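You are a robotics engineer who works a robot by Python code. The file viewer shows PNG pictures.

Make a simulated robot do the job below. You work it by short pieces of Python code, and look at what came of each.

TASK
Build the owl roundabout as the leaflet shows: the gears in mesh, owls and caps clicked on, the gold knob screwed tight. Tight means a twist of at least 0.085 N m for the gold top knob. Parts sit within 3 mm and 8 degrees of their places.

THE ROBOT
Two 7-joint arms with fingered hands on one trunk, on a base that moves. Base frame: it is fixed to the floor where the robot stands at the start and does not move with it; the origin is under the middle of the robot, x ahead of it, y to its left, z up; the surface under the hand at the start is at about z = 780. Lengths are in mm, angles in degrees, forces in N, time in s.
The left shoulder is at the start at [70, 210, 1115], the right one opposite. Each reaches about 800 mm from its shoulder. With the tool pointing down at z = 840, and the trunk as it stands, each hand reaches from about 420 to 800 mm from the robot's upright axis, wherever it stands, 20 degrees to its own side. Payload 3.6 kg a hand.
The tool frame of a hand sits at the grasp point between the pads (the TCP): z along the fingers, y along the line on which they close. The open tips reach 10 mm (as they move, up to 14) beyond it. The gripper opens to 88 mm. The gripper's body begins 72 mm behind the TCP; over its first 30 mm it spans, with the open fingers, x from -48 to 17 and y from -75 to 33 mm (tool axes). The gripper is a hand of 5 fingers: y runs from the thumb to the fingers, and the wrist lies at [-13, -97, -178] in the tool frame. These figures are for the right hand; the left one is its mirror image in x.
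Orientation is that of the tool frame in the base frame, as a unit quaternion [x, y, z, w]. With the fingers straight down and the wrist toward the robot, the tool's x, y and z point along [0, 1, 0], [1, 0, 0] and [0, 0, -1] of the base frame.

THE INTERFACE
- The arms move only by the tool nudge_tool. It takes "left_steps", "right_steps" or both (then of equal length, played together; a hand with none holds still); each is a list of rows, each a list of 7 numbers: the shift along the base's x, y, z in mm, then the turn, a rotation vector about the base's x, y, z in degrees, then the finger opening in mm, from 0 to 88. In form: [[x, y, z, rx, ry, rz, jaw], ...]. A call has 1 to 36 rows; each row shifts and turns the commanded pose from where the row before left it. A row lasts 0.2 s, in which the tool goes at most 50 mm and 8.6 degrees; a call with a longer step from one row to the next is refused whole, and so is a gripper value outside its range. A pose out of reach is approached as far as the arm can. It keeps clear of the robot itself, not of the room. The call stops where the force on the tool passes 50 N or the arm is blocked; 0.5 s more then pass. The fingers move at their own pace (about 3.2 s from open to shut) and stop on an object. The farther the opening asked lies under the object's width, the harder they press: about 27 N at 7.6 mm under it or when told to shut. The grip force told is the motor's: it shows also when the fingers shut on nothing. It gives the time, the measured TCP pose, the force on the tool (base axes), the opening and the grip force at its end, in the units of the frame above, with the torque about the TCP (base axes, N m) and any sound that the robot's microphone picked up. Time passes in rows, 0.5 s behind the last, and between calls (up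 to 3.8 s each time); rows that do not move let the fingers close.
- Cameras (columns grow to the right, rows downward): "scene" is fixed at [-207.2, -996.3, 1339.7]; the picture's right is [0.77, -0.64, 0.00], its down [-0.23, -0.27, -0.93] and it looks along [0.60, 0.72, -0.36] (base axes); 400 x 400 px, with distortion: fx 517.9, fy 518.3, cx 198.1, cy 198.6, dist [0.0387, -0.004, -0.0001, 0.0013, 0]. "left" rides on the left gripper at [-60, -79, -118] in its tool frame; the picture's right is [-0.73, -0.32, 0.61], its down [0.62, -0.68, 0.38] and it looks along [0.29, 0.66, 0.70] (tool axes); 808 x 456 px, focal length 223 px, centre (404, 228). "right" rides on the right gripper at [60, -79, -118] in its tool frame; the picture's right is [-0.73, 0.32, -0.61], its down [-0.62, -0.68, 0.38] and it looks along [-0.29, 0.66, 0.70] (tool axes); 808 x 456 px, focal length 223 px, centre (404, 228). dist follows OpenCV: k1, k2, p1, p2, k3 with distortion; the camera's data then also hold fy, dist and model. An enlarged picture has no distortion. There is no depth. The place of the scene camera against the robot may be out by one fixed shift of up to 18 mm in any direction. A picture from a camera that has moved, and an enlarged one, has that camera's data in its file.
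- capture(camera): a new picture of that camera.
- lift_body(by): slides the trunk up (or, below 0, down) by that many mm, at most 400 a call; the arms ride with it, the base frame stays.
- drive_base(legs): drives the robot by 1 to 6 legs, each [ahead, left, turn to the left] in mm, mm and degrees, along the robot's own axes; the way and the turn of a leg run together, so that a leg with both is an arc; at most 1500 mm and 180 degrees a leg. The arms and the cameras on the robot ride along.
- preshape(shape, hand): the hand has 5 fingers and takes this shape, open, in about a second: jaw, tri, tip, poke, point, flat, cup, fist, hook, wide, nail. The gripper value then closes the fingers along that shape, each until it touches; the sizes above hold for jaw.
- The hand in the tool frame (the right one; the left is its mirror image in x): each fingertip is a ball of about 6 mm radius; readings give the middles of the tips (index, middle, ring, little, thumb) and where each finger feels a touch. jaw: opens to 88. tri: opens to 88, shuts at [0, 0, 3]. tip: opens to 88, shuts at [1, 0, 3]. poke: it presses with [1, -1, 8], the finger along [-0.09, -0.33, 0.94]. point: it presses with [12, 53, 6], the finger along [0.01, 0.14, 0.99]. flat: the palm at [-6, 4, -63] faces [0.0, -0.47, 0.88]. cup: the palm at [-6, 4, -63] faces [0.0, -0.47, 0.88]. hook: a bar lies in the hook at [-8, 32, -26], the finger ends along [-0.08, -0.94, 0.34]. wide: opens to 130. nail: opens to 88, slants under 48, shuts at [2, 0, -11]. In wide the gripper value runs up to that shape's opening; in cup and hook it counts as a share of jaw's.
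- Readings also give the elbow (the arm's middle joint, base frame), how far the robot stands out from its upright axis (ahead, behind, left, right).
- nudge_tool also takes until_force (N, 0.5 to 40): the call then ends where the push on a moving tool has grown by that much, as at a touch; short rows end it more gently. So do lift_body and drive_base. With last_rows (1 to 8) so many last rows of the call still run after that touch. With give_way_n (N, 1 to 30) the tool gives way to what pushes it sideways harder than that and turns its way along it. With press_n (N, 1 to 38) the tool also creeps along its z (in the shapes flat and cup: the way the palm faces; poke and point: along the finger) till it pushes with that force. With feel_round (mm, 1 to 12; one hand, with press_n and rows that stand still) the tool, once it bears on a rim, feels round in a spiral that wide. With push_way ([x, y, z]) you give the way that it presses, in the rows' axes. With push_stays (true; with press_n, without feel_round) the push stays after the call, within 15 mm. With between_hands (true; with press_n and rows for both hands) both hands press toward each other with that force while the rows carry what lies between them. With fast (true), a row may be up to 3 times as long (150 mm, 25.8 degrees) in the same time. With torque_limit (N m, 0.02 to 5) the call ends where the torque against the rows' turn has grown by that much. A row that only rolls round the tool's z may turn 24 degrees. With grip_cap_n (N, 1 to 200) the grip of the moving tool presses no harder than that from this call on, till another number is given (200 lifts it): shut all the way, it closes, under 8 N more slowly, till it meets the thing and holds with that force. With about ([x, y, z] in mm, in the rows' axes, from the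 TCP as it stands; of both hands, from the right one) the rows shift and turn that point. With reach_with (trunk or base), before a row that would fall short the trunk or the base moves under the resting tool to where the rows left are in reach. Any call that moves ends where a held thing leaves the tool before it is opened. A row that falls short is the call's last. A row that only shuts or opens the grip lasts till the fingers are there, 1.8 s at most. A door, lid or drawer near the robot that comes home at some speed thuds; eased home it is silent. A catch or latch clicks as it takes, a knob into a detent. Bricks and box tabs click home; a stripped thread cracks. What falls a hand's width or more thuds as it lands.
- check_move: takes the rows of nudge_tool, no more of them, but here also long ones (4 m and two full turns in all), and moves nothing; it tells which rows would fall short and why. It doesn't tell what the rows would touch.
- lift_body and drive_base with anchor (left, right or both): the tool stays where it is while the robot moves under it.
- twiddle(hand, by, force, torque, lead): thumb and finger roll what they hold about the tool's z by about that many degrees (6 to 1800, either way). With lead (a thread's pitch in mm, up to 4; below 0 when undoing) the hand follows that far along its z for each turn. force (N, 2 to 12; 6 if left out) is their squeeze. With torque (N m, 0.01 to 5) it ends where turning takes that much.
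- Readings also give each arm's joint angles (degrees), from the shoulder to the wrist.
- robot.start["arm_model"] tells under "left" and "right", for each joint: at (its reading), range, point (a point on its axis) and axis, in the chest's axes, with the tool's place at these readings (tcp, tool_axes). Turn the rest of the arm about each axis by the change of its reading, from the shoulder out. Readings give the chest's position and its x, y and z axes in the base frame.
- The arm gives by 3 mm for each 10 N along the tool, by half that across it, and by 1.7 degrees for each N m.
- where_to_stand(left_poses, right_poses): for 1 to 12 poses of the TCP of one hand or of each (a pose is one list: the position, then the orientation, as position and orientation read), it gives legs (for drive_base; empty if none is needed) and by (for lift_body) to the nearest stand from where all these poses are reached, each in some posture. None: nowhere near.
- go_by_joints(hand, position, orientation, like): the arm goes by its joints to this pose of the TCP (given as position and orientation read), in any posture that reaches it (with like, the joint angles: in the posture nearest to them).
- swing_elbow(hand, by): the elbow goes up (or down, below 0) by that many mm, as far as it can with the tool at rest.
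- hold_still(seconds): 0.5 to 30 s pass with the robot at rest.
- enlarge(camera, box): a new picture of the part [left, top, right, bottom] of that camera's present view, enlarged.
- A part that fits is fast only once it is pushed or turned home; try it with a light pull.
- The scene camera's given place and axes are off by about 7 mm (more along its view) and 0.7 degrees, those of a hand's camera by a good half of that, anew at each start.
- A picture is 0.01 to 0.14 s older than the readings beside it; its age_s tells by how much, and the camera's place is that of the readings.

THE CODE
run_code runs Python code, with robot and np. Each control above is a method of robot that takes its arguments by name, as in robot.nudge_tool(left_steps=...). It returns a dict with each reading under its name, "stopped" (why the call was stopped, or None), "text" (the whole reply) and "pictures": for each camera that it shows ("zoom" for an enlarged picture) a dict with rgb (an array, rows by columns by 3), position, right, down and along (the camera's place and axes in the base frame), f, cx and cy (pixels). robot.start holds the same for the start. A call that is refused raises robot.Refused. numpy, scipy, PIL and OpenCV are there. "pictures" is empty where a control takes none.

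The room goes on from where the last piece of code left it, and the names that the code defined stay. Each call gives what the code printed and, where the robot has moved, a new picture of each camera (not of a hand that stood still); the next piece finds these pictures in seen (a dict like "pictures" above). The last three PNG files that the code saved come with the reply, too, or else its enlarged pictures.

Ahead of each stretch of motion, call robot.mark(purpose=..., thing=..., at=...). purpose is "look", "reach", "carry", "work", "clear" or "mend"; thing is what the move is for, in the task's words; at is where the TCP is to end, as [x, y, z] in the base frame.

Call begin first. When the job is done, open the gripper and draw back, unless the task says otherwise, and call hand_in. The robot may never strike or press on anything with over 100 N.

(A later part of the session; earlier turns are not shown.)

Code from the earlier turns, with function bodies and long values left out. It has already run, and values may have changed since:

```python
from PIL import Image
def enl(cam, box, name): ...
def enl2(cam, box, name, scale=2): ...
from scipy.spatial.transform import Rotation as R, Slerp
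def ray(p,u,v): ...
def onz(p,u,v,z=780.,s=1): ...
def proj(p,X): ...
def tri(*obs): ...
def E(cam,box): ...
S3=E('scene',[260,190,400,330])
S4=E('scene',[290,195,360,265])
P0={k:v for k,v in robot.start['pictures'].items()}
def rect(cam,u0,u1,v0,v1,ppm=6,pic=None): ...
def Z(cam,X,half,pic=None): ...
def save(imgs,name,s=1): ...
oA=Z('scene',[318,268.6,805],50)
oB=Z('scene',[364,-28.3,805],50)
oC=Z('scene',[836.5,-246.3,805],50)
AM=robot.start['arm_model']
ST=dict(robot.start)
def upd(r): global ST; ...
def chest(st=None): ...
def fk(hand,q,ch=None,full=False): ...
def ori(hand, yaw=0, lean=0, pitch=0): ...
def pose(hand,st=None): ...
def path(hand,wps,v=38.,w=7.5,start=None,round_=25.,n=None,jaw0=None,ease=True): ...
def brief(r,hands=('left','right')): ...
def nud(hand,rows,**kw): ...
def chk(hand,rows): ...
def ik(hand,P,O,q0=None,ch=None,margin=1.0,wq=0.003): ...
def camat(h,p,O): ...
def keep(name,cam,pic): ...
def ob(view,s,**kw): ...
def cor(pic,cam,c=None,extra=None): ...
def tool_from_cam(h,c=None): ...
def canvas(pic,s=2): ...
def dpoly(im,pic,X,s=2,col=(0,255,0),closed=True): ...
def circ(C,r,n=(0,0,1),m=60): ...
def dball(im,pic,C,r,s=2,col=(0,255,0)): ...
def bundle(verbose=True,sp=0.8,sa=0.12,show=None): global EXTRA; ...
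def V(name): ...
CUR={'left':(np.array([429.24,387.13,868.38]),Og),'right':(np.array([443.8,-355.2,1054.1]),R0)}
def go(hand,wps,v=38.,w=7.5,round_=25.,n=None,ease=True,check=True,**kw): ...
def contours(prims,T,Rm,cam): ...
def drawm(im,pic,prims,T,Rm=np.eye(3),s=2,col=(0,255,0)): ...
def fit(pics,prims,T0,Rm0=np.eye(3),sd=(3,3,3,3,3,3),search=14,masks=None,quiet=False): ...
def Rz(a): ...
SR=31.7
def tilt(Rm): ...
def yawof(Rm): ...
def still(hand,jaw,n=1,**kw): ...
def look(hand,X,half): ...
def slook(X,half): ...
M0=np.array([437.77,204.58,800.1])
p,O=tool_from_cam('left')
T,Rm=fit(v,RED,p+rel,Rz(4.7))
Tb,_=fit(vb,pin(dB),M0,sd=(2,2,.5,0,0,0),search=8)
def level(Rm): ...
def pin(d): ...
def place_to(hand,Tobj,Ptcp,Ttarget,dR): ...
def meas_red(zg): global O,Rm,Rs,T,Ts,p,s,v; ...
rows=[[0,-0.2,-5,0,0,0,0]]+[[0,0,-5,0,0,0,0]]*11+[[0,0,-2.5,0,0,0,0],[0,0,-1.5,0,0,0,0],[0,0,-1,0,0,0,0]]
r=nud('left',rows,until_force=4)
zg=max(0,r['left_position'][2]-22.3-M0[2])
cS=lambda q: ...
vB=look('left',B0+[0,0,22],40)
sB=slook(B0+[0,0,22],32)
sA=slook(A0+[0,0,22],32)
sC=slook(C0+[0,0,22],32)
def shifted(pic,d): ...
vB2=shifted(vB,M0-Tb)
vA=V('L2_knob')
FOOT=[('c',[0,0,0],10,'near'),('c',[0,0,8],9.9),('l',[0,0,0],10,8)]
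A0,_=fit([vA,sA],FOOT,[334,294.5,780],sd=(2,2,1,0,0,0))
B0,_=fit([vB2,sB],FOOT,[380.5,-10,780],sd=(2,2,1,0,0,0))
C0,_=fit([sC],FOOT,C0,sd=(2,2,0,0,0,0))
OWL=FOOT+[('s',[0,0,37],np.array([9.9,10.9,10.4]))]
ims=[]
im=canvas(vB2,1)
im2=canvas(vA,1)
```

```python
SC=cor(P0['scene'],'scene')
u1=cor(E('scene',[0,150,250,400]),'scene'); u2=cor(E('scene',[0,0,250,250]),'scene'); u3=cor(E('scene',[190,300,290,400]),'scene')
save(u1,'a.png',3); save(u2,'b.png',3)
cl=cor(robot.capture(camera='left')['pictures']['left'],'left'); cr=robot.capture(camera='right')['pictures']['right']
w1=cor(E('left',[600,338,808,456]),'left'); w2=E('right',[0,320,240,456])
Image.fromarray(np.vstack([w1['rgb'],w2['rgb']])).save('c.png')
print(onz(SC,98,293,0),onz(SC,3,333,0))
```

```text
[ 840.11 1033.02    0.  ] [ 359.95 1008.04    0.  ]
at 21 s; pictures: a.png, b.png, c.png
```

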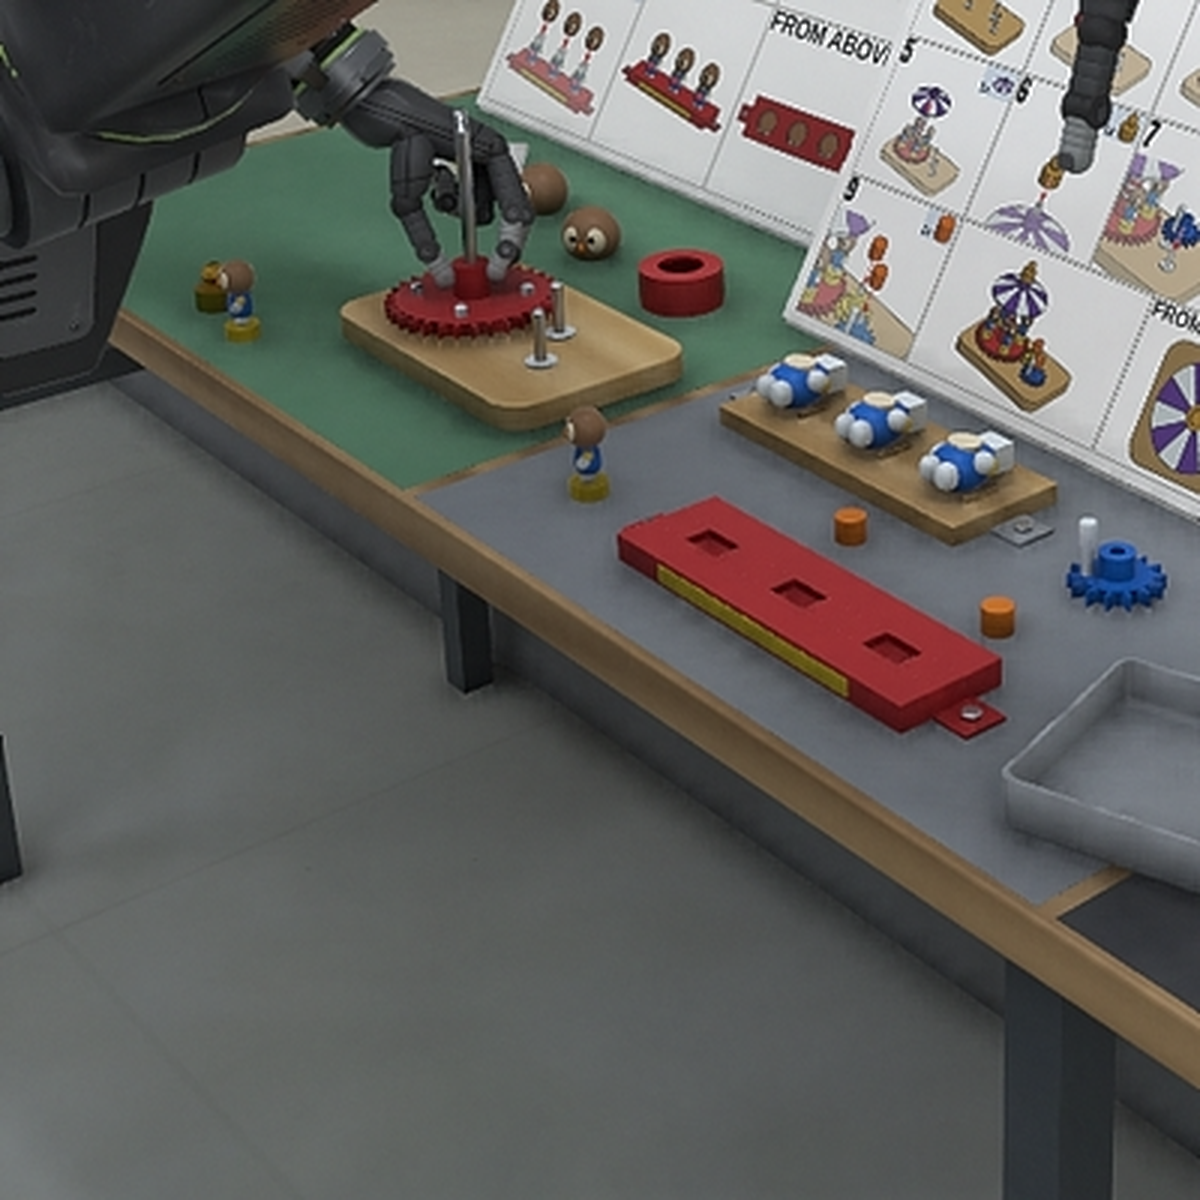

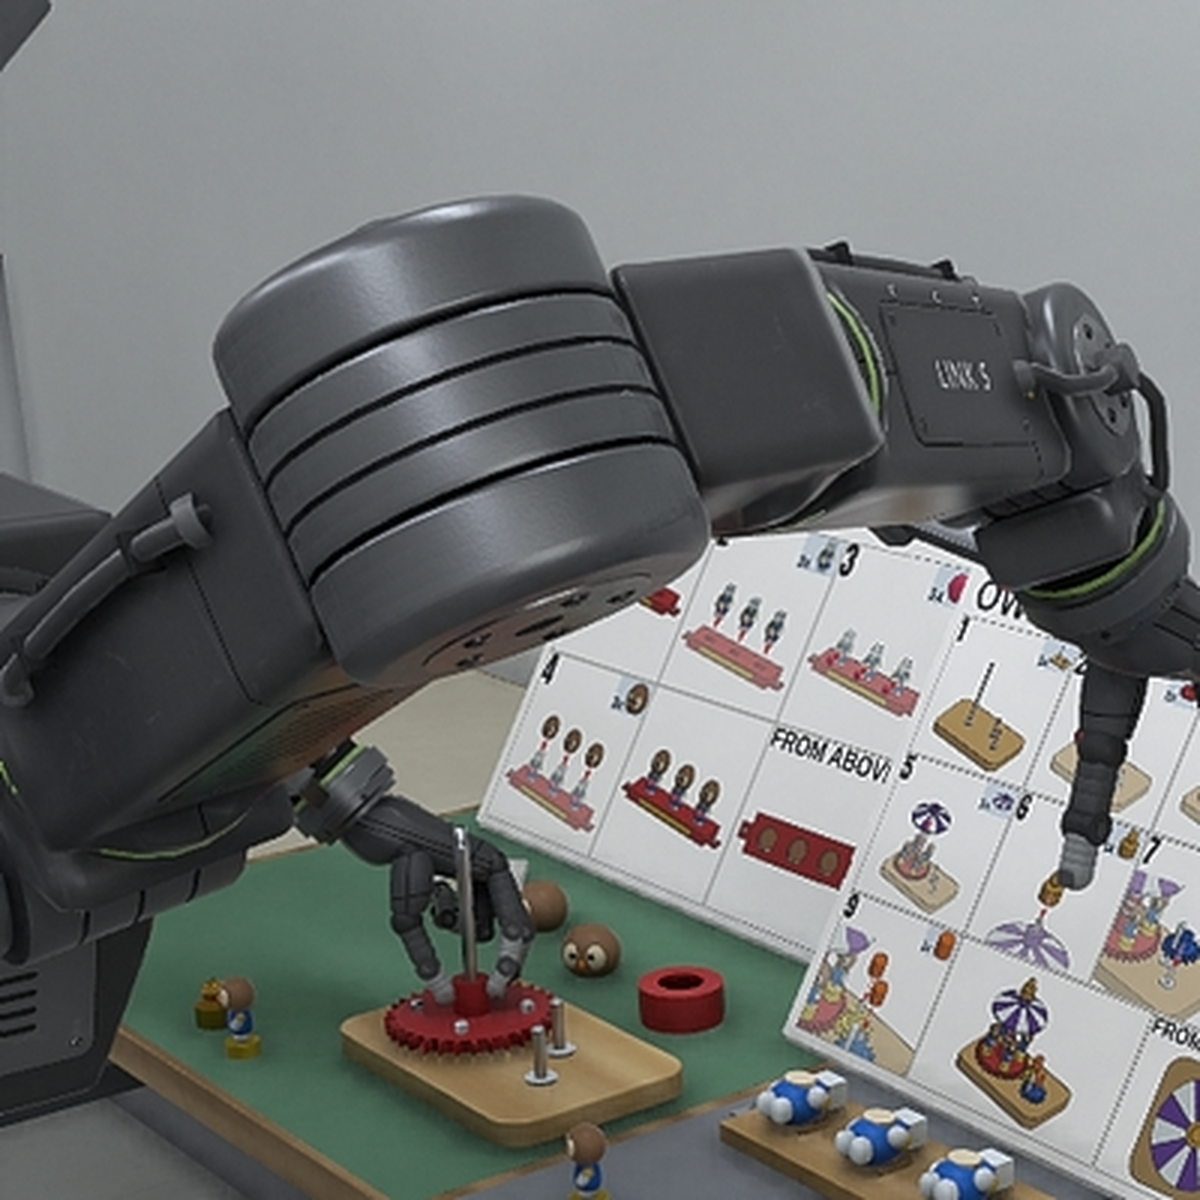

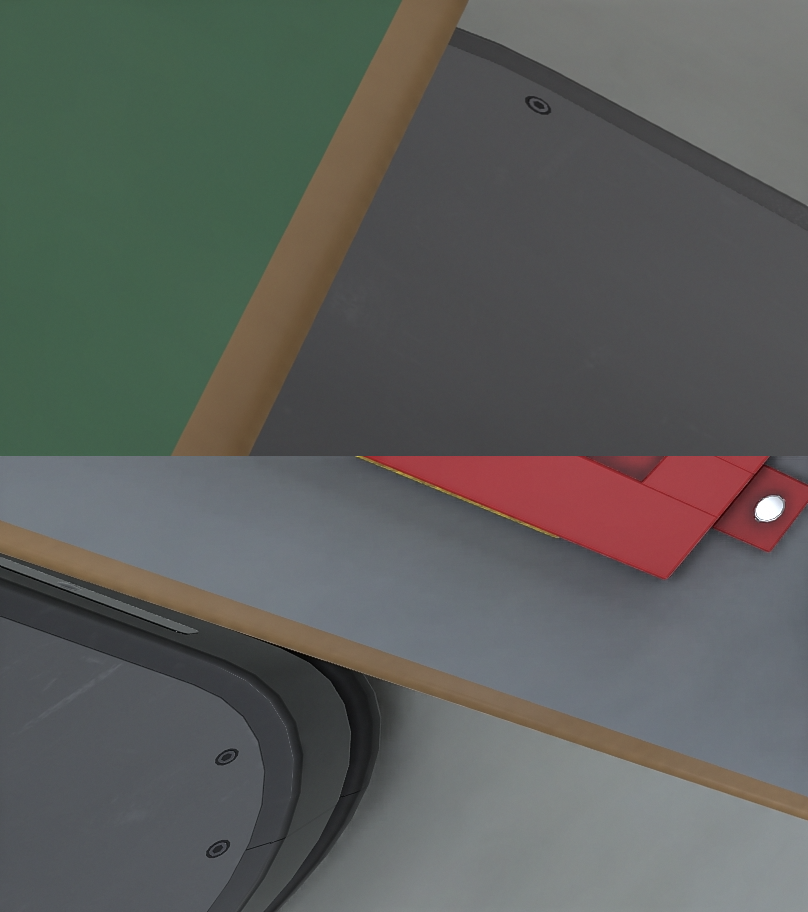

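```python
def full(name):
    q=V(name); q.update(f=223.4,cx=404.,cy=228.); return q
F1,F2=full('L1_base'),full('L2_base'); F0=full('L0_pins'); F3=shifted(cl,M0-Tb)
print('bolt',tri((F1,692,367),(F2,694,324),(shifted(w1,M0-Tb),538,104)),tri((w2,218,849-456),(shifted(w1,M0-Tb),538,104)))
zb=tri((w2,218,849-456),(shifted(w1,M0-Tb),538,104))[0][2]
print('column foot',[onz(F2,u,v_,zb) for u,v_ in((778,405),(762,456),(808,408))])
print('base outline',[onz(w2,u,v_-456,z_) for u,v_,z_ in((0,590,zb),(230,672,zb),(300,760,zb),(250,905,zb),(380,720,40),(280,905,40))])
print('table edge',onz(shifted(w1,M0-Tb),468,0,780),onz(shifted(w1,M0-Tb),250,456,780),onz(w2,0,555-456,780),onz(w2,808,820-456,780),onz(F2,580,456,780))
print('owl leaflet TL',tri((F0,319.5,162.5),(F1,402,33)),'BL',tri((F0,477.5,310),(F1,482,208),(F2,485,138)))
print('left leaflet TR',tri((F0,290,164),(F1,346,50)),'BR',tri((F1,431,205),(F2,428,139)))
print('owl leaflet TR',tri((P0['right'],883/2,195/2),(SC,976/3,443/3)),'BR',tri((P0['right'],654/2,462/2),(cS(S3),93/2,459/2)),tri((F1,633,98),(cS(S3),93/2,459/2)))
print('kal TL',tri((P0['right'],942/2,197/2),(SC,1120/3,429/3)),'BL',tri((P0['right'],748/2,415/2),(cS(S3),378/2,408/2)))
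print('wall',onz(cS(S4),120,182,780,2),onz(cS(S4),530,328,780,2),'D',onz(cS(S4),556,428,780,2),'foot',onz(cS(S4),412,592,780,2),onz(cS(S4),87,483,783,2))
print('wedge',onz(V('L2_gap'),932,670,783,2),onz(V('L2_gap'),1290,757,783,2))
for u in(1004,1060,1115):
    o,d=ray(u1,u/3,1100/3); print('leg',[(o+d*(x-o[0])/d[0]).round() for x in(340,400,600,840)])
for u in(444,466,494):
    print(onz(u1,u,688,0,3))
save(u3,'a.png',2)
```

```text
bolt (array([ 165.61, -112.77,  375.42]), [32.26, 23.26, 15.0]) (array([ 129.15, -186.72,  265.72]), [16.46, 16.46])
column foot [array([ -37.06, -106.77,  265.72]), array([-39.27,  14.35, 265.72]), array([ -69.64, -139.42,  265.72])]
base outline [array([214.21,  -0.03, 265.72]), array([ 214.75, -118.35,  265.72]), array([ 189.56, -185.99,  265.72]), array([ 129.15, -225.43,  265.72]), array([ 180.9 , -180.64,   40.  ]), array([  74.51, -223.98,   40.  ])]
table edge [301.83 110.88 780.  ] [298.99 181.72 780.  ] [ 305.04 -160.17  780.  ] [ 313.14 -379.45  780.  ] [296.42 374.64 780.  ]
owl leaflet TL (array([ 735.41,  107.78, 1046.14]), [0.32, 0.32]) BL (array([589.12, 104.35, 784.15]), [1.37, 2.32, 1.02])
left leaflet TR (array([ 819.08,  169.14, 1045.4 ]), [0.17, 0.17]) BR (array([664.56, 169.98, 790.61]), [0.42, 0.42])
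owl leaflet TR (array([ 743.77, -311.74, 1045.27]), [0.14, 0.14]) BR (array([ 593.1 , -316.45,  785.78]), [1.18, 1.18]) (array([ 597.48, -315.25,  785.9 ]), [1.72, 1.72])
kal TL (array([ 860.84, -358.49, 1045.53]), [0.09, 0.09]) BL (array([ 712.71, -364.9 ,  788.65]), [0.42, 0.42])
wall [ 924.49 -112.52  780.  ] [ 928.34 -236.49  780.  ] D [ 885.08 -275.62  780.  ] foot [ 789.25 -307.61  780.  ] [ 772.71 -229.43  783.  ]
wedge [773.62  23.85 783.  ] [685.15  23.   783.  ]
leg [array([ 340., -381.,  661.]), array([ 400., -313.,  585.]), array([600., -85., 329.]), array([840., 189.,  22.])]
leg [array([ 340., -415.,  683.]), array([ 400., -350.,  609.]), array([ 600., -135.,  361.]), array([840., 124.,  64.])]
leg [array([ 340., -446.,  703.]), array([ 400., -385.,  631.]), array([ 600., -181.,  391.]), array([840.,  65., 103.])]
[ 820.81 1049.54    0.  ]
[ 838.27 1035.03    0.  ]
[ 860.5  1016.56    0.  ]
at 21 s; pictures: a.png
```

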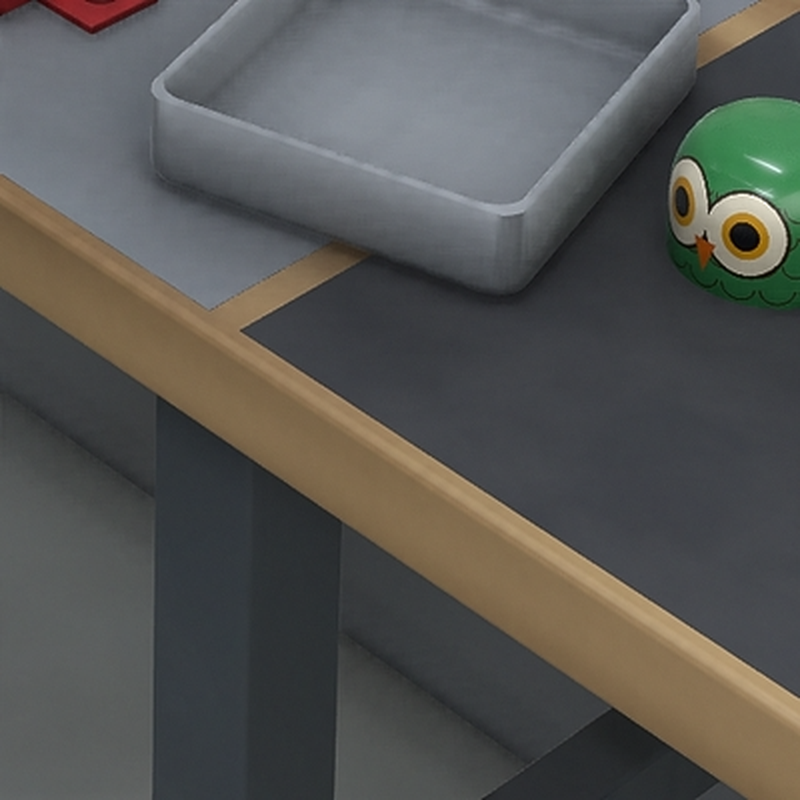

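```python
def plate(TL,TR_,BL_):
    TL,TR_,BL_=map(lambda a:np.array(a,float),(TL,TR_,BL_)); a=TR_-TL; la=np.linalg.norm(a); a/=la; b=BL_-TL; b-=a*(b@a); lb=np.linalg.norm(b); return TL,a,la,b/lb,lb
PL={'owlleaf':plate([735.4,107.8,1046],[743.8,-311.7,1045.5],[589,105,785]),'kal':plate([860.8,-358.5,1045.5],[869,-778,1045.5],[713,-363,785]),'leftleaf':plate([811,589,1045.5],[819,169,1045.5],[660,586,785])}
def dplate(X,pl):
    o,a,la,b,lb=pl; d=X-o; return np.linalg.norm(d-np.clip(d@a,0,la)[:,None]*a-np.clip(d@b,0,lb)[:,None]*b,axis=1)-4
def handsph(hand,jaw=36):
    j=jaw/2+6
    S=[(7,j,3,7),(-7,j,3,7),(0,-j,2,8),(8,j+7,-12,8),(-8,j+10,-10,8),(0,-j-8,-16,9),(10,j+8,-35,9),(-8,j+14,-32,9),(0,-j-10,-45,12),(5,-38,-68,17),
       (10,20,-65,12),(-8,22,-64,12),(-24,20,-62,12),(-37,14,-62,12),(-22,12,-27,9),(-33,10,-34,9),(-22,-8,-32,9),(-5,-15,-85,24),(-26,-15,-82,22),(-13,-50,-112,36),(-13,-64,-134,38),(60,-79,-118,20),(30,-72,-126,16)]
    S=np.array(S,float)
    if hand=='left': S[:,0]*=-1
    return S
def spheres(hand,q,ch,jaw=36):
    P,O,pts,ax=fk(hand,q,ch,True); H=handsph(hand,jaw); X=[P+H[:,:3]@O.T]; r=[H[:,3]]; nm=['hand']*(len(H)-2)+['cam']*2
    for a,b,rr,n_,name in((pts[6],pts[5],42,3,'l6'),(pts[5]-ax[5]*14,pts[5]+ax[5]*14,44,2,'j6'),(pts[5],pts[3],43,10,'fore'),(pts[3],pts[3],68,1,'elbow'),(pts[3],pts[1],58,6,'upper')):
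        X.append(np.linspace(a,b,n_)); r.append(np.ones(n_)*rr); nm+=[name]*n_
    return np.vstack(X),np.concatenate(r),nm
def clear(hand,q,ch=None,jaw=36):
    X,r,nm=spheres(hand,q,ch or chest(),jaw); out={}
    for k,pl in PL.items(): d=dplate(X,pl)-r; out[k]=(round(float(d.min())),nm[d.argmin()])
    d=(923-0.02*X[:,1])-X[:,0]-r; out['wall']=(round(float(d.min())),nm[d.argmin()])
    xe=775-(X[:,2]-783)*0.2; dx=np.maximum(X[:,0]-xe,0); dy=np.maximum(np.maximum(X[:,1]-25,-231-X[:,1]),0); dz=np.maximum(X[:,2]-1020,0)
    d=np.sqrt(dx**2+dy**2+dz**2)-r+np.where(X[:,0]<590+(X[:,2]-785)*0.56,999,0); out['wedge']=(round(float(d.min())),nm[d.argmin()])
    return out
def mkch(x,y,hd,lift): return np.array([x,y,1115.+lift]),Rz(hd)
def track(hand,q,poses,ch,step=25.):
    """follow poses by small least-change steps, as the arm seems to"""
    q=np.array(q,float); out=[]
    for P,O in poses:
        p0,o0=fk(hand,q,ch); o0=R.from_matrix(o0); P=np.array(P,float)
        n=int(max(np.linalg.norm(P-p0)/step,np.degrees((O*o0.inv()).magnitude())/8,1))+1; sl=Slerp([0,1],R.concatenate([o0,O])); em=0
        for t in np.linspace(0,1,n+1)[1:]:
            q,e=dik(hand,p0+(P-p0)*t,sl(t).as_matrix(),q,ch); em=max(em,e)
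        out.append((q.copy(),round(em,1)))
    return out
def dik(hand,P,Om,q,ch):
    rg=np.array(AM[hand]['range']); q=q.copy()
    for it in range(12):
        p,o,pts,ax=fk(hand,q,ch,True); e=np.r_[(P-p)/250,R.from_matrix(Om@o.T).as_rotvec()]
        if np.linalg.norm(e)<1e-3: break
        J=np.vstack([np.cross(ax,p-pts).T/250,ax.T]); free=np.ones(7,bool)
        for _ in range(3):
            Jf=J*free; dq=np.degrees(Jf.T@np.linalg.solve(Jf@Jf.T+1e-3*np.eye(6),e)); bad=((q+dq>rg[:,1])&(q>rg[:,1]-.1))|((q+dq<rg[:,0])&(q<rg[:,0]+.1))
            if not (bad&free).any(): break
            free&=~bad
        q=np.clip(q+dq,rg[:,0],rg[:,1])
    return q,float(np.linalg.norm(e)*250)
def stud(a): return M0+[SR*np.cos(np.radians(a)),SR*np.sin(np.radians(a)),8]
qL=ST['left_joint angles']
for L in (0,120,200,260):
    ch=mkch(2,0,0,L)
    for d in (0,15):
        res=track('left',qL,[(CUR['left'][0],CUR['left'][1]),(A0+[0,0,80],ori('left',31-d)),(A0+[0,0,38],ori('left',31-d)),(stud(139.4)+[0,0,55],ori('left',49-d)),(stud(139.4)+[0,0,38],ori('left',49-d))],ch)
        print(L,d,[e for q,e in res],res[2][0].round(),res[4][0].round(),fk('left',res[4][0],ch,True)[2][3].round())
```

```text
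0 0 [0.0, 39.2, 22.8, 0.2, 0.1] [  95.   77. -130.  144.   27.  -81.  112.] [ 117.   37. -142.  133.   59.  -80.  148.] [ 307.  381. 1213.]
0 15 [0.0, 38.4, 22.1, 0.9, 0.2] [ 48.  87. -82. 144.  24. -68.  90.] [ 114.   46. -139.  137.   47.  -80.  133.] [ 284.  421. 1187.]
120 0 [0.0, 0.4, 0.0, 0.2, 0.1] [ 44.  71. -99. 131.   4. -78. 117.] [  93.   34. -141.  121.   42.  -80.  154.] [ 334.  369. 1229.]
120 15 [0.0, 0.1, 0.0, 0.2, 0.1] [ 31.  76. -86. 131.  -1. -65. 102.] [  86.   45. -132.  124.   28.  -80.  136.] [ 299.  413. 1200.]
200 0 [0.0, 0.2, 0.0, 0.2, 0.1] [ -0.  58. -55. 116.  -8. -70. 102.] [ -9.  -2.  -8. 107. -34. -78.  57.] [  51.  198. 1008.]
200 15 [0.0, 0.2, 0.0, 0.0, 0.1] [  1.  63. -58. 116.  -9. -57.  95.] [ -7.  20. -22. 110. -17. -78.  62.] [  61.  304. 1022.]
260 0 [0.0, 0.2, 0.0, 0.0, 0.1] [-15.  41. -34. 103. -16. -59.  87.] [ -3.  17. -27.  95. -23. -78.  82.] [  82.  287. 1077.]
260 15 [0.0, 0.2, 0.0, 0.0, 0.2] [-14.  47. -37. 102. -14. -48.  80.] [ -0.  29. -37.  98. -14. -71.  80.] [  93.  342. 1097.]
at 21 s; pictures: none, as the robot has not moved
```

```python
D0=np.array([885.1,-275.6,780.]); SL0=np.array([872.3,-50.7,780.]); YG0=np.array([869.,26.8,780.])
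def minclear(c): k=min(c,key=lambda k:c[k][0]); return c[k][0],k+':'+c[k][1]
def family(hand,P,O,ch):
    """postures along the elbow's swing"""
    rg=np.array(AM[hand]['range']); Om=O.as_matrix(); out=[]
    for seed in ([80,45,-80,60,90,-30,0],):
        q,e=dik(hand,P,Om,np.array(seed,float),ch)
        if e>1: q,e=dik(hand,P,Om,q,ch)
        if e>1: continue
        out.append(q)
        for sg in(1,-1):
            qq=q.copy(); last=None
            for i in range(14):
                p,o,pts,ax=fk(hand,qq,ch,True); J=np.vstack([np.cross(ax,p-pts).T/250,ax.T]); nv=np.linalg.svd(J)[2][-1]
                nv=nv*sg if last is None else nv*np.sign(nv@last); last=nv
                q2=qq+12*nv
                if (q2<rg[:,0]).any() or (q2>rg[:,1]).any(): break
                qq,e=dik(hand,P,Om,q2,ch)
                if e>1: break
                out.append(qq)
    return out
import itertools,time
t0=time.time()
def scan(hand,G,yaws,pitches,leans,stands,top=4):
    res=[]
    for st in stands:
        ch=mkch(*st)
        for yw,pi,le in itertools.product(yaws,pitches,leans):
            O=ori(hand,yw,le,pi); P=G-O.apply([0,0,3]); fam=family(hand,P,O,ch)
            if fam:
                cs=[minclear(clear(hand,q,ch)) for q in fam]; i=int(np.argmax([c[0] for c in cs])); res.append((cs[i],st,(yw,pi,le),fam[i].round(),fk(hand,fam[i],ch,True)[2][3].round()))
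    res.sort(key=lambda a:-a[0][0])
    for r_ in res[:top]: print('  ',r_)
    return res
for st in ([(280,0,0,200),(280,0,0,270)],[(260,20,25,200),(260,20,25,270)]):
    print(st)
    print(' D'); scan('right',D0+[0,0,37],[55],[-20,-10,0,10],[-20,-10,0,10],st)
    print(' C'); scan('right',C0+[0,0,37],[-20],[-30,-20,-10,0],[-10,0,10],st)
    print(' sleeve'); scan('right',SL0+[0,0,38],[-30,0,30,60],[-25,-15,0],[-10,0,10],st)
    print(' yellow'); scan('right',YG0+[0,0,17],[-30,0,30,60],[-25,-15,0],[-10,0,10],st)
print(time.time()-t0)
```

```text
[(280, 0, 0, 200), (280, 0, 0, 270)]
 D
   ((-5, 'owlleaf:fore'), (280, 0, 0, 200), (55, -20, -20), array([  77.,   21., -144.,   48.,  126.,  -16.,  -47.]), array([ 627., -304., 1226.]))
   ((-11, 'owlleaf:fore'), (280, 0, 0, 200), (55, -20, -10), array([ 61.,  23., -95.,  32.,  99., -41., -56.]), array([ 602., -304., 1171.]))
   ((-17, 'kal:j6'), (280, 0, 0, 200), (55, -10, -10), array([  71.,   25., -131.,   39.,  157.,  -25.,  -81.]), array([ 611., -321., 1203.]))
   ((-18, 'kal:l6'), (280, 0, 0, 200), (55, 10, -20), array([ 37.,  36., -55.,  51., 109., -24., -90.]), array([ 517., -370., 1115.]))
 C
   ((2, 'wall:hand'), (280, 0, 0, 200), (-20, -20, -10), array([  75.,   12., -142.,   41.,  100.,  -39.,   56.]), array([ 634., -258., 1215.]))
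   ((2, 'owlleaf:fore'), (280, 0, 0, 200), (-20, -20, 0), array([  76.,   18., -140.,   47.,  102.,  -31.,   58.]), array([ 631., -287., 1223.]))
   ((0, 'owlleaf:fore'), (280, 0, 0, 200), (-20, -30, 10), array([  71.,   16., -141.,   29.,  143.,  -39.,   25.]), array([ 623., -274., 1195.]))
   ((-3, 'wall:hand'), (280, 0, 0, 200), (-20, -30, 0), array([  67.,   10., -136.,   18.,  129.,  -48.,   26.]), array([ 620., -241., 1176.]))
 sleeve
   ((-1, 'owlleaf:fore'), (280, 0, 0, 200), (-30, -25, 10), array([  73.,   -3., -146.,   35.,  120.,  -34.,   74.]), array([ 633., -175., 1204.]))
   ((-3, 'owlleaf:fore'), (280, 0, 0, 200), (60, -15, -10), array([  73.,   -1., -142.,   39.,  131.,  -23.,  -36.]), array([ 635., -185., 1207.]))
   ((-4, 'owlleaf:fore'), (280, 0, 0, 200), (0, -15, 0), array([  74.,   -4., -144.,   40.,  100.,  -30.,   57.]), array([ 635., -174., 1210.]))
   ((-5, 'owlleaf:fore'), (280, 0, 0, 200), (30, -15, -10), array([  75.,   -4., -146.,   41.,  102.,  -25.,   24.]), array([ 635., -170., 1212.]))
 yellow
   ((-34, 'owlleaf:fore'), (280, 0, 0, 200), (30, 0, -10), array([  69.,  -11., -147.,   39.,   53.,  -19.,   75.]), array([ 617., -137., 1185.]))
   ((-38, 'owlleaf:fore'), (280, 0, 0, 200), (30, 0, 0), array([ 38.,  -7., -38.,  37.,  20., -36.,  -2.]), array([ 551., -156., 1090.]))
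   ((-40, 'owlleaf:fore'), (280, 0, 0, 200), (30, 0, 10), array([  65.,   -5., -140.,   30.,  -25.,    9.,  155.]), array([ 613., -162., 1167.]))
   ((-42, 'owlleaf:fore'), (280, 0, 0, 200), (60, 0, -10), array([ 38., -21.,  16.,  32.,   5., -42., -73.]), array([ 547., -107., 1104.]))
[(260, 20, 25, 200), (260, 20, 25, 270)]
 D
   ((-1, 'wall:hand'), (260, 20, 25, 200), (55, -20, -20), array([  67.,   64., -122.,   67.,   86.,  -14.,  -24.]), array([ 647., -322., 1240.]))
   ((-1, 'owlleaf:fore'), (260, 20, 25, 270), (55, -20, -20), array([  48.,   53., -106.,   46.,  113.,  -13.,  -56.]), array([ 641., -284., 1240.]))
   ((-11, 'wall:hand'), (260, 20, 25, 200), (55, -20, -10), array([ 50.,  63., -92.,  57., 105., -30., -50.]), array([ 633., -325., 1209.]))
   ((-11, 'wall:hand'), (260, 20, 25, 270), (55, -20, -10), array([ 41.,  47., -84.,  29., 122., -31., -74.]), array([ 635., -261., 1214.]))
 C
   ((1, 'wall:hand'), (260, 20, 25, 200), (-20, -30, 10), array([ 44.,  62., -80.,  57.,  92., -42.,  42.]), array([ 628., -322., 1196.]))
   ((1, 'wall:hand'), (260, 20, 25, 270), (-20, -30, 10), array([ 35.,  43., -57.,  28.,  87., -43.,  22.]), array([ 627., -253., 1198.]))
   ((1, 'owlleaf:fore'), (260, 20, 25, 270), (-20, -10, -10), array([  66.,   43., -141.,   57.,   56.,  -28.,  104.]), array([ 679., -234., 1268.]))
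   ((0, 'owlleaf:fore'), (260, 20, 25, 200), (-20, -10, -10), array([  80.,   53., -143.,   75.,   52.,  -36.,  102.]), array([ 681., -275., 1260.]))
 sleeve
   ((5, 'owlleaf:fore'), (260, 20, 25, 200), (-30, -15, 10), array([  82.,   37., -143.,   76.,   55.,  -33.,  135.]), array([ 708., -192., 1256.]))
   ((3, 'wall:hand'), (260, 20, 25, 200), (-30, -15, 0), array([  83.,   31., -147.,   71.,   73.,  -37.,  118.]), array([ 712., -158., 1260.]))
   ((3, 'wall:hand'), (260, 20, 25, 270), (-30, -15, 0), array([  67.,   26., -137.,   51.,   74.,  -34.,  110.]), array([ 688., -142., 1255.]))
   ((2, 'wall:hand'), (260, 20, 25, 200), (60, -15, -10), array([ 59.,  48., -99.,  71.,  68., -31.,  -3.]), array([ 672., -249., 1196.]))
 yellow
   ((4, 'wall:hand'), (260, 20, 25, 200), (-30, -15, 0), array([  78.,   18., -146.,   58.,   83.,  -39.,  115.]), array([ 701.,  -92., 1229.]))
   ((4, 'wall:hand'), (260, 20, 25, 200), (60, -15, -10), array([  72.,   30., -130.,   61.,   79.,  -19.,   12.]), array([ 700., -151., 1214.]))
   ((2, 'wall:hand'), (260, 20, 25, 200), (-30, -25, 10), array([  78.,   23., -147.,   59.,   95.,  -25.,  108.]), array([ 706., -120., 1233.]))
   ((2, 'wall:hand'), (260, 20, 25, 200), (30, -15, -10), array([  77.,   23., -141.,   62.,   67.,  -26.,   63.]), array([ 704., -117., 1228.]))
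5.632282733917236
at 21 s; pictures: none, as the robot has not moved
```

```python
from scipy.optimize import minimize
def dists(hand,q,ch,jaw=32):
    X,r,nm=spheres(hand,q,ch,jaw); D=[dplate(X,pl)-r for pl in PL.values()]+[(923-0.02*X[:,1])-X[:,0]-r]
    return np.concatenate(D)
def opt(hand,G,yaw0,yawr=(-120,120),colx=-38,colw=107,tmax=30,stand=None,q0=None,jaw=32,ymin=0):
    rg=np.array(AM[hand]['range'])
    st0=list(stand) if stand else [250,max(ymin,G[1]+240),25,200]
    O=ori(hand,yaw0,0,-15); fam=family(hand,G,O,mkch(*st0)); 
    q0=q0 if q0 is not None else (max(fam,key=lambda q:dists(hand,q,mkch(*st0)).min()) if fam else np.array([70,40,-120,55,90,-30,40.]))
    x0=np.r_[q0,st0,yaw0,0,-15,0]
    def eq(x):
        ch=mkch(*x[7:11]); O=ori(hand,*x[11:14]); p,o=fk(hand,x[:7],ch); return np.r_[p+o@[0,0,3]-G,3*R.from_matrix(o@O.as_matrix().T).as_rotvec(degrees=True)]
    def ine(x):
        ch=mkch(*x[7:11]); h=np.radians(x[9])
        return np.r_[dists(hand,x[:7],ch,jaw)-x[14],280-(x[7]+colx*np.cos(h)+colw*abs(np.sin(h))),tmax-np.hypot(x[12],x[13]+1e-6)]
    b=[(a+6,b_-6) for a,b_ in rg]+([(s_,s_+1e-6) for s_ in stand] if stand else [(0,400),(ymin,400),(0,60),(100,285)])+[yawr,(-40,40),(-40,40),(-100,100)]
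    s=minimize(lambda x:-x[14],x0,method='SLSQP',bounds=b,constraints=[{'type':'eq','fun':eq},{'type':'ineq','fun':ine}],options=dict(maxiter=300,ftol=1e-4))
    x=s.x; ch=mkch(*x[7:11])
    print('  clr %.1f'%x[14],'stand',x[7:11].round(),'yaw,lean,pitch',x[11:14].round(),'q',x[:7].round(),'elbow',fk(hand,x[:7],ch,True)[2][3].round(),clear(hand,x[:7],ch,jaw),'eq %.1f'%np.abs(eq(x)).max())
    return x
for nm,G in(('D',D0+[0,0,37]),('C',C0+[0,0,37]),('sleeve',SL0+[0,0,40]),('yellow',YG0+[0,0,17])):
    print(nm)
    for y0,yr in((-75,(-110,-50)),(-20,(-40,0)),(25,(10,40)),(55,(45,100))): opt('right',G,y0,yr)
```

```text
D
  clr 11.3 stand [218.   0.  53. 230.] yaw,lean,pitch [-58.   9. -15.] q [  52.   75. -141.   58.   87.   -7.  128.] elbow [ 695. -202. 1269.] {'owlleaf': (11, 'fore'), 'kal': (47, 'l6'), 'leftleaf': (365, 'fore'), 'wall': (11, 'hand'), 'wedge': (41, 'j6')} eq 0.0
  clr 3.6 stand [233.   0.  44. 239.] yaw,lean,pitch [-40.  14. -17.] q [  56.   70. -141.   57.   85.    2.  109.] elbow [ 686. -246. 1268.] {'owlleaf': (4, 'fore'), 'kal': (15, 'j6'), 'leftleaf': (384, 'cam'), 'wall': (4, 'hand'), 'wedge': (49, 'j6')} eq 0.0
  clr -0.4 stand [216.   0.  54. 228.] yaw,lean,pitch [ 31. -21. -13.] q [  50.   77. -141.   61.  125.   14.   -9.] elbow [ 694. -198. 1270.] {'owlleaf': (0, 'fore'), 'kal': (44, 'j6'), 'leftleaf': (364, 'cam'), 'wall': (0, 'hand'), 'wedge': (19, 'cam')} eq 0.0
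  clr 14.9 stand [262.   0.  29. 201.] yaw,lean,pitch [100. -12. -27.] q [ 50.  66. -94.  61. 111. -35. -96.] elbow [ 650. -334. 1219.] {'owlleaf': (15, 'fore'), 'kal': (15, 'j6'), 'leftleaf': (394, 'j6'), 'wall': (15, 'hand'), 'wedge': (79, 'fore')} eq 0.0
C
  clr 18.8 stand [220.   0.  51. 245.] yaw,lean,pitch [-52.   2. -18.] q [  57.   72. -141.   60.   96.  -14.  109.] elbow [ 700. -194. 1280.] {'owlleaf': (19, 'fore'), 'kal': (85, 'l6'), 'leftleaf': (331, 'cam'), 'wall': (19, 'hand'), 'wedge': (45, 'j6')} eq 0.0
  clr 10.4 stand [212.   0.  56. 239.] yaw,lean,pitch [-12.  -3. -14.] q [  51.   76. -141.   61.  158.    3.   10.] elbow [ 699. -178. 1279.] {'owlleaf': (10, 'fore'), 'kal': (74, 'j6'), 'leftleaf': (308, 'cam'), 'wall': (10, 'hand'), 'wedge': (43, 'fore')} eq 0.0
  clr 9.5 stand [216.   0.  54. 243.] yaw,lean,pitch [ 22. -14. -16.] q [  53.   75. -141.   62.  128.    6.   -1.] elbow [ 699. -186. 1281.] {'owlleaf': (9, 'fore'), 'kal': (78, 'j6'), 'leftleaf': (317, 'cam'), 'wall': (9, 'hand'), 'wedge': (27, 'cam')} eq 0.0
  clr 30.4 stand [246.   0.  37. 233.] yaw,lean,pitch [100. -11. -28.] q [  69.   63. -141.   61.  158.  -20. -116.] elbow [ 695. -255. 1271.] {'owlleaf': (30, 'fore'), 'kal': (59, 'j6'), 'leftleaf': (348, 'j6'), 'wall': (30, 'hand'), 'wedge': (41, 'cam')} eq 0.0
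sleeve
  clr 16.8 stand [206.  92.  60. 255.] yaw,lean,pitch [-54.  12. -23.] q [  52.   73. -141.   62.   93.   -3.  130.] elbow [ 706.  -38. 1287.] {'owlleaf': (17, 'fore'), 'kal': (243, 'j6'), 'leftleaf': (180, 'j6'), 'wall': (17, 'hand'), 'wedge': (34, 'j6')} eq 0.0
  clr 11.3 stand [206.  57.  60. 250.] yaw,lean,pitch [-40.  18. -24.] q [  53.   73. -141.   64.  118.    5.   94.] elbow [ 707.  -73. 1285.] {'owlleaf': (11, 'fore'), 'kal': (212, 'j6'), 'leftleaf': (185, 'cam'), 'wall': (11, 'hand'), 'wedge': (32, 'j6')} eq 0.0
  clr 6.0 stand [206.  43.  60. 256.] yaw,lean,pitch [ 30. -12. -10.] q [  57.   71. -141.   68.  158.   16.  -29.] elbow [ 710.  -73. 1291.] {'owlleaf': (6, 'fore'), 'kal': (237, 'j6'), 'leftleaf': (153, 'cam'), 'wall': (6, 'hand'), 'wedge': (15, 'cam')} eq 0.0
  clr 27.4 stand [224.   0.  49. 240.] yaw,lean,pitch [100. -18. -24.] q [  70.   61. -141.   69.  158.   -6. -106.] elbow [ 719. -148. 1280.] {'owlleaf': (27, 'fore'), 'kal': (222, 'j6'), 'leftleaf': (184, 'j6'), 'wall': (27, 'hand'), 'wedge': (21, 'cam')} eq 0.0
yellow
  clr 16.1 stand [220.  31.  52. 205.] yaw,lean,pitch [-53.   8. -20.] q [  75.   59. -141.   73.   72.  -33.  146.] elbow [ 725.  -76. 1253.] {'owlleaf': (16, 'fore'), 'kal': (304, 'elbow'), 'leftleaf': (93, 'j6'), 'wall': (16, 'hand'), 'wedge': (31, 'j6')} eq 0.0
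  clr 11.2 stand [206. 107.  60. 233.] yaw,lean,pitch [-40.  15. -26.] q [  55.   71. -141.   64.  127.    1.   85.] elbow [ 709.  -10. 1264.] {'owlleaf': (11, 'fore'), 'kal': (289, 'j6'), 'leftleaf': (122, 'j6'), 'wall': (11, 'hand'), 'wedge': (35, 'j6')} eq 0.0
  clr 4.9 stand [211.  15.  57. 218.] yaw,lean,pitch [28.  2. -6.] q [  67.   66. -141.   71.  158.   13.  -22.] elbow [ 718.  -90. 1257.] {'owlleaf': (5, 'fore'), 'kal': (272, 'j6'), 'leftleaf': (102, 'cam'), 'wall': (5, 'hand'), 'wedge': (25, 'cam')} eq 0.0
  clr 26.3 stand [215.  50.  55. 217.] yaw,lean,pitch [100. -14. -26.] q [  70.   63. -141.   67.  144.  -10.  -87.] elbow [ 721.  -58. 1258.] {'owlleaf': (26, 'fore'), 'kal': (308, 'fore'), 'leftleaf': (98, 'j6'), 'wall': (26, 'hand'), 'wedge': (20, 'cam')} eq 0.0
at 21 s; pictures: none, as the robot has not moved
```

```python
for nm,G in(('D',D0+[0,0,37]),('C',C0+[0,0,37]),('sleeve',SL0+[0,0,40]),('yellow',YG0+[0,0,17])):
    print(nm)
    for y0,yr in((90,(88,92)),(120,(118,122)),(145,(143,147))):
        for tm in (30,20):
            opt('right',G,y0,yr,tmax=tm,q0=np.array([60,63,-120,61,130,-25,-100.-(y0-100)]))
sC=slook(C0+[0,0,24],30); sD=slook(D0+[0,0,24],30); save([sC,sD],'a.png',2)
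```

```text
D
  clr 12.3 stand [254.   1.  28. 198.] yaw,lean,pitch [ 92. -15. -26.] q [  65.   64. -118.   60.  126.  -27.  -96.] elbow [ 656. -322. 1234.] {'owlleaf': (16, 'fore'), 'kal': (12, 'j6'), 'leftleaf': (394, 'j6'), 'wall': (12, 'hand'), 'wedge': (72, 'cam')} eq 0.0
  clr 1.4 stand [269.   0.  24. 185.] yaw,lean,pitch [ 92.  -6. -19.] q [  61.   60. -106.   52.  130.  -43.  -99.] elbow [ 657. -331. 1207.] {'owlleaf': (22, 'fore'), 'kal': (1, 'j6'), 'leftleaf': (407, 'hand'), 'wall': (1, 'hand'), 'wedge': (92, 'cam')} eq 0.0
  clr 12.7 stand [256.   2.  29. 195.] yaw,lean,pitch [118.  -8. -29.] q [  69.   62. -125.   56.  134.  -37. -122.] elbow [ 672. -302. 1235.] {'owlleaf': (31, 'fore'), 'kal': (13, 'cam'), 'leftleaf': (391, 'j6'), 'wall': (13, 'j6'), 'wedge': (75, 'hand')} eq 0.0
  clr -4.1 stand [258.  23.  12. 153.] yaw,lean,pitch [118. -10. -17.] q [  64.   38. -100.   26.  129.  -66. -135.] elbow [ 629. -283. 1153.] {'owlleaf': (-4, 'fore'), 'kal': (-4, 'j6'), 'leftleaf': (409, 'hand'), 'wall': (-4, 'j6'), 'wedge': (65, 'fore')} eq 0.0
  clr 11.3 stand [259.   0.  28. 193.] yaw,lean,pitch [143. -10. -28.] q [  64.   62. -116.   55.  130.  -44. -147.] elbow [ 664. -315. 1225.] {'owlleaf': (28, 'fore'), 'kal': (11, 'j6'), 'leftleaf': (399, 'hand'), 'wall': (11, 'j6'), 'wedge': (70, 'hand')} eq 0.0
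  clr -19.2 stand [294.   0.  12. 146.] yaw,lean,pitch [143. -11. -17.] q [  62.   47.  -91.   47.  114.  -70. -145.] elbow [ 648. -346. 1155.] {'owlleaf': (9, 'fore'), 'kal': (-11, 'fore'), 'leftleaf': (408, 'hand'), 'wall': (-19, 'j6'), 'wedge': (79, 'hand')} eq 0.0
C
  clr 26.5 stand [248.   0.  36. 238.] yaw,lean,pitch [ 92. -12. -27.] q [  69.   61. -141.   62.  158.  -16. -109.] elbow [ 695. -257. 1273.] {'owlleaf': (27, 'fore'), 'kal': (59, 'j6'), 'leftleaf': (347, 'j6'), 'wall': (27, 'hand'), 'wedge': (30, 'cam')} eq 0.0
  clr 23.5 stand [256.   0.  32. 201.] yaw,lean,pitch [ 92. -10. -17.] q [  71.   66. -133.   64.  158.  -26. -114.] elbow [ 677. -305. 1252.] {'owlleaf': (24, 'fore'), 'kal': (25, 'j6'), 'leftleaf': (364, 'hand'), 'wall': (24, 'hand'), 'wedge': (47, 'cam')} eq 0.0
  clr 32.3 stand [260.   0.  30. 218.] yaw,lean,pitch [122. -10. -28.] q [  75.   58. -141.   64.  145.  -26. -126.] elbow [ 692. -280. 1264.] {'owlleaf': (32, 'fore'), 'kal': (44, 'cam'), 'leftleaf': (353, 'j6'), 'wall': (32, 'j6'), 'wedge': (53, 'hand')} eq 0.0
  clr 18.5 stand [291.   0.  14. 159.] yaw,lean,pitch [118. -12. -16.] q [  78.   50. -127.   65.  138.  -42. -122.] elbow [ 661. -350. 1214.] {'owlleaf': (19, 'fore'), 'kal': (19, 'j6'), 'leftleaf': (366, 'hand'), 'wall': (19, 'j6'), 'wedge': (60, 'hand')} eq 0.0
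  clr 29.1 stand [253.   0.  34. 205.] yaw,lean,pitch [143. -11. -28.] q [  70.   66. -131.   64.  139.  -34. -148.] elbow [ 682. -293. 1254.] {'owlleaf': (29, 'fore'), 'kal': (29, 'cam'), 'leftleaf': (356, 'hand'), 'wall': (29, 'j6'), 'wedge': (45, 'hand')} eq 0.0
  clr -2.4 stand [269.   0.  20. 178.] yaw,lean,pitch [143. -11. -17.] q [  62.   52. -102.   50.  125.  -60. -145.] elbow [ 654. -320. 1189.] {'owlleaf': (16, 'fore'), 'kal': (30, 'fore'), 'leftleaf': (364, 'hand'), 'wall': (-2, 'j6'), 'wedge': (54, 'hand')} eq 0.0
sleeve
  clr 23.8 stand [231.   0.  45. 236.] yaw,lean,pitch [ 92. -19. -23.] q [  73.   58. -141.   71.   91.   -5.  -33.] elbow [ 720. -159. 1278.] {'owlleaf': (24, 'fore'), 'kal': (227, 'fore'), 'leftleaf': (187, 'l6'), 'wall': (24, 'hand'), 'wedge': (14, 'cam')} eq 0.1
  clr 22.3 stand [256.   0.  32. 185.] yaw,lean,pitch [ 92. -17. -11.] q [  82.   52. -141.   78.  158.   -6. -101.] elbow [ 714. -233. 1251.] {'owlleaf': (22, 'fore'), 'kal': (172, 'fore'), 'leftleaf': (199, 'hand'), 'wall': (22, 'hand'), 'wedge': (16, 'cam')} eq 0.0
  clr 34.5 stand [232.   0.  44. 227.] yaw,lean,pitch [119. -18. -24.] q [  74.   58. -141.   69.  158.  -14. -126.] elbow [ 720. -168. 1273.] {'owlleaf': (35, 'fore'), 'kal': (211, 'cam'), 'leftleaf': (194, 'hand'), 'wall': (35, 'l6'), 'wedge': (42, 'cam')} eq 0.0
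  clr 15.7 stand [284. 101.  18. 160.] yaw,lean,pitch [118. -17. -10.] q [  74.   51. -119.   68.  141.  -38. -124.] elbow [ 670. -229. 1203.] {'owlleaf': (16, 'fore'), 'kal': (160, 'fore'), 'leftleaf': (206, 'hand'), 'wall': (16, 'j6'), 'wedge': (53, 'cam')} eq 0.0
  clr 21.9 stand [256. 185.  28. 198.] yaw,lean,pitch [143. -16. -26.] q [  64.   63. -115.   61.  132.  -41. -150.] elbow [ 661. -134. 1232.] {'owlleaf': (23, 'fore'), 'kal': (198, 'cam'), 'leftleaf': (192, 'hand'), 'wall': (22, 'j6'), 'wedge': (49, 'hand')} eq 0.0
  clr -10.9 stand [266. 171.  22. 182.] yaw,lean,pitch [143. -11. -17.] q [  63.   53. -105.   50.  128.  -59. -145.] elbow [ 662. -139. 1196.] {'owlleaf': (25, 'fore'), 'kal': (197, 'cam'), 'leftleaf': (198, 'hand'), 'wall': (-11, 'j6'), 'wedge': (59, 'hand')} eq 0.0
yellow
  clr 23.1 stand [213.  54.  55. 220.] yaw,lean,pitch [ 92. -16. -26.] q [  69.   64. -141.   67.  137.   -6.  -73.] elbow [ 720.  -53. 1260.] {'owlleaf': (23, 'fore'), 'kal': (312, 'fore'), 'leftleaf': (96, 'j6'), 'wall': (23, 'hand'), 'wedge': (12, 'cam')} eq 0.0
  clr 21.9 stand [229.   0.  46. 187.] yaw,lean,pitch [ 92. -14. -14.] q [  77.   56. -141.   71.  158.   -7.  -92.] elbow [ 726. -135. 1240.] {'owlleaf': (22, 'fore'), 'kal': (251, 'fore'), 'leftleaf': (137, 'j6'), 'wall': (22, 'hand'), 'wedge': (14, 'cam')} eq 0.0
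  clr 30.6 stand [217.  55.  53. 212.] yaw,lean,pitch [122. -13. -27.] q [  71.   63. -141.   66.  158.  -17. -122.] elbow [ 721.  -65. 1255.] {'owlleaf': (31, 'fore'), 'kal': (297, 'cam'), 'leftleaf': (107, 'j6'), 'wall': (31, 'l6'), 'wedge': (42, 'cam')} eq 0.0
  clr 17.5 stand [277.  93.  21. 126.] yaw,lean,pitch [118. -17. -10.] q [  86.   43. -138.   73.  158.  -28. -124.] elbow [ 705. -173. 1202.] {'owlleaf': (17, 'fore'), 'kal': (215, 'fore'), 'leftleaf': (148, 'hand'), 'wall': (17, 'j6'), 'wedge': (45, 'cam')} eq 0.0
  clr 23.7 stand [271. 215.  24. 184.] yaw,lean,pitch [143. -16. -26.] q [  78.   50. -141.   66.  148.  -31. -150.] elbow [ 693.  -70. 1235.] {'owlleaf': (24, 'fore'), 'kal': (276, 'cam'), 'leftleaf': (125, 'j6'), 'wall': (24, 'j6'), 'wedge': (42, 'hand')} eq 0.0
  clr -9.2 stand [270. 244.  20. 174.] yaw,lean,pitch [143. -11. -17.] q [  60.   48. -102.   47.  125.  -59. -145.] elbow [ 659.  -60. 1173.] {'owlleaf': (7, 'fore'), 'kal': (275, 'cam'), 'leftleaf': (143, 'j6'), 'wall': (-9, 'j6'), 'wedge': (46, 'fore')} eq 0.0
at 21 s; pictures: a.png
```

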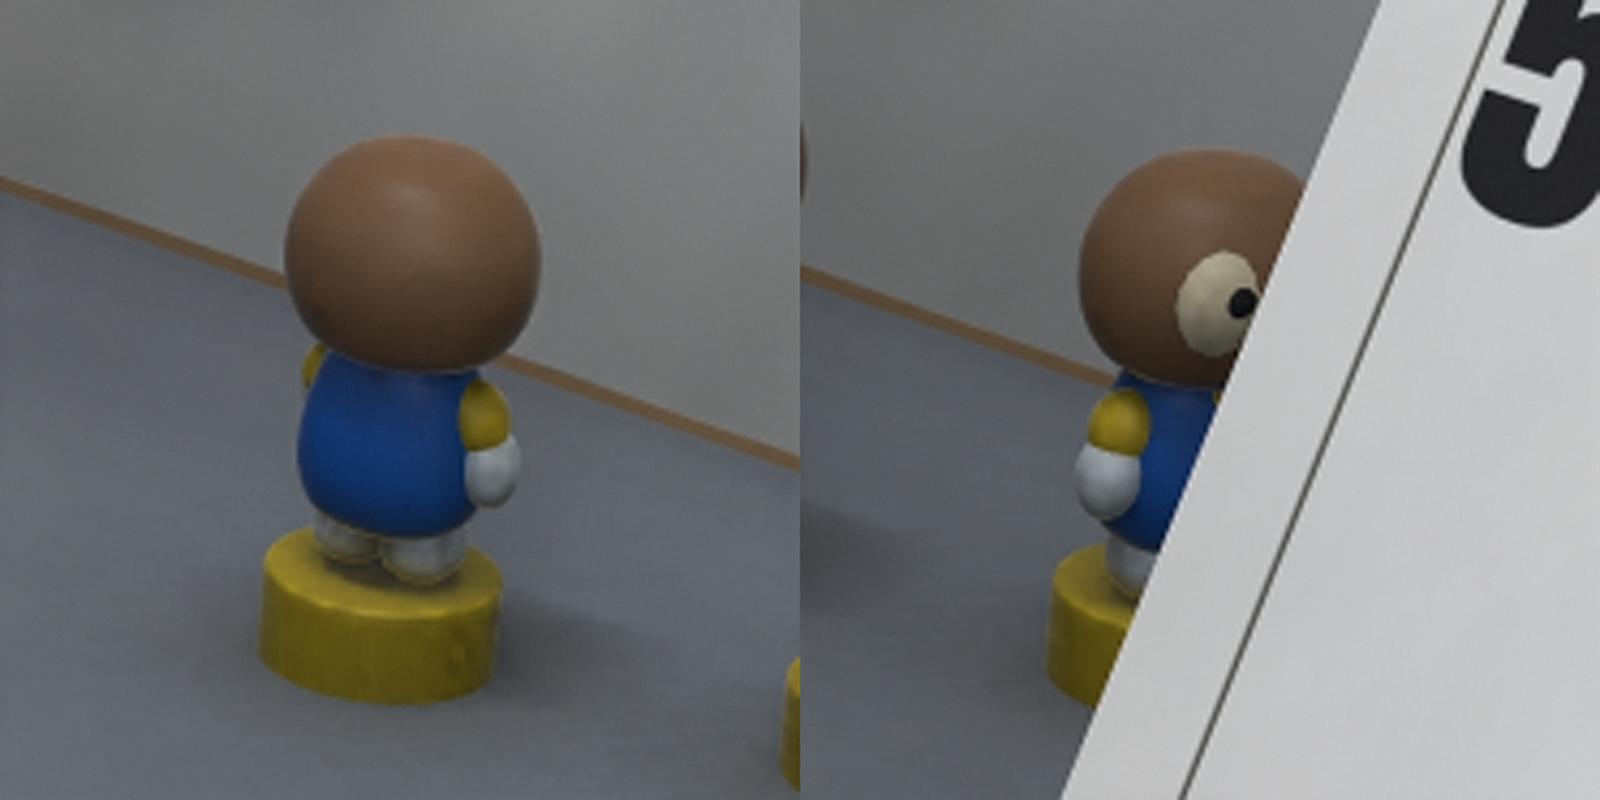

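```python
P1,O1=CUR['left']
Pc=np.array([415,268,895.])
robot.mark(purpose='clear',thing='red gear',at=[float(x) for x in Pc])
rows=[[0,0,0,0,0,0,36]]+path('left',[(P1+[1,3,22],None,36),(P1+[4,32,50],None,36),(Pc,ori('left',-5,12),36)],start=CUR['left'],v=22,round_=14,jaw0=36)
chk('left',rows); r=nud('left',rows); CUR['left']=(Pc,ori('left',-5,12))
robot.mark(purpose='reach',thing='owl',at=[float(x) for x in A0+[0,0,40]])
r=upd(robot.lift_body(by=200,anchor='left')); brief(r); print(r['chest position'],r['trunk travel left (down, up)'])
```

```text
9 rows: every row is in reach
stopped: None | t 24.4
  left [416.5, 266.7, 892.6] [0.734, 0.671, -0.078, 0.071] F [0.2, 0.0, 0.6] T [0.03, 0.02, -0.01] gap 37.0 grip 0.0
    tips [[-7.2, 23.9, 3.0], [7.9, 23.7, 2.6], [20.7, -5.7, -47.3], [30.8, -6.5, -51.6], [0.5, -23.7, 2.2]] q [88.3, 88.8, -99.3, 135.2, 60.6, -48.6, 55.2] elbow [103.0, 516.2, 1109.1]
   * left joints allow a turn about the tool's z of : [140.0, -40.0]
stopped: None | t 27.9
  left [414.9, 267.3, 893.3] [0.734, 0.671, -0.079, 0.071] F [-0.2, 0.8, 0.1] T [-0.01, -0.01, 0.01] gap 37.0 grip 0.1
    tips [[-7.2, 23.9, 3.0], [7.9, 23.7, 2.6], [20.7, -5.7, -47.3], [30.8, -6.5, -51.6], [0.5, -23.7, 2.2]] q [64.4, 72.3, -112.2, 114.5, 10.2, -27.8, 92.0] elbow [172.8, 495.6, 1251.9]
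  right [443.0, -357.1, 1252.0] [0.708, 0.707, 0.0, -0.002] F [0.5, 0.9, -0.1] T [-0.01, -0.02, -0.01] gap 87.5 grip 0.0
    tips [[4.7, 48.8, 2.1], [-8.8, 49.7, 3.1], [-22.7, 50.5, 0.6], [-36.0, 47.7, -15.8], [-0.2, -49.4, 1.5]] q [9.1, 118.3, -2.3, 122.7, 96.4, -49.7, 37.0] elbow [76.4, -481.4, 1463.8]
[2.2, -0.3, 1314.2] [-851.0, 89.0]
at 28 s; pictures: scene, right, left
```

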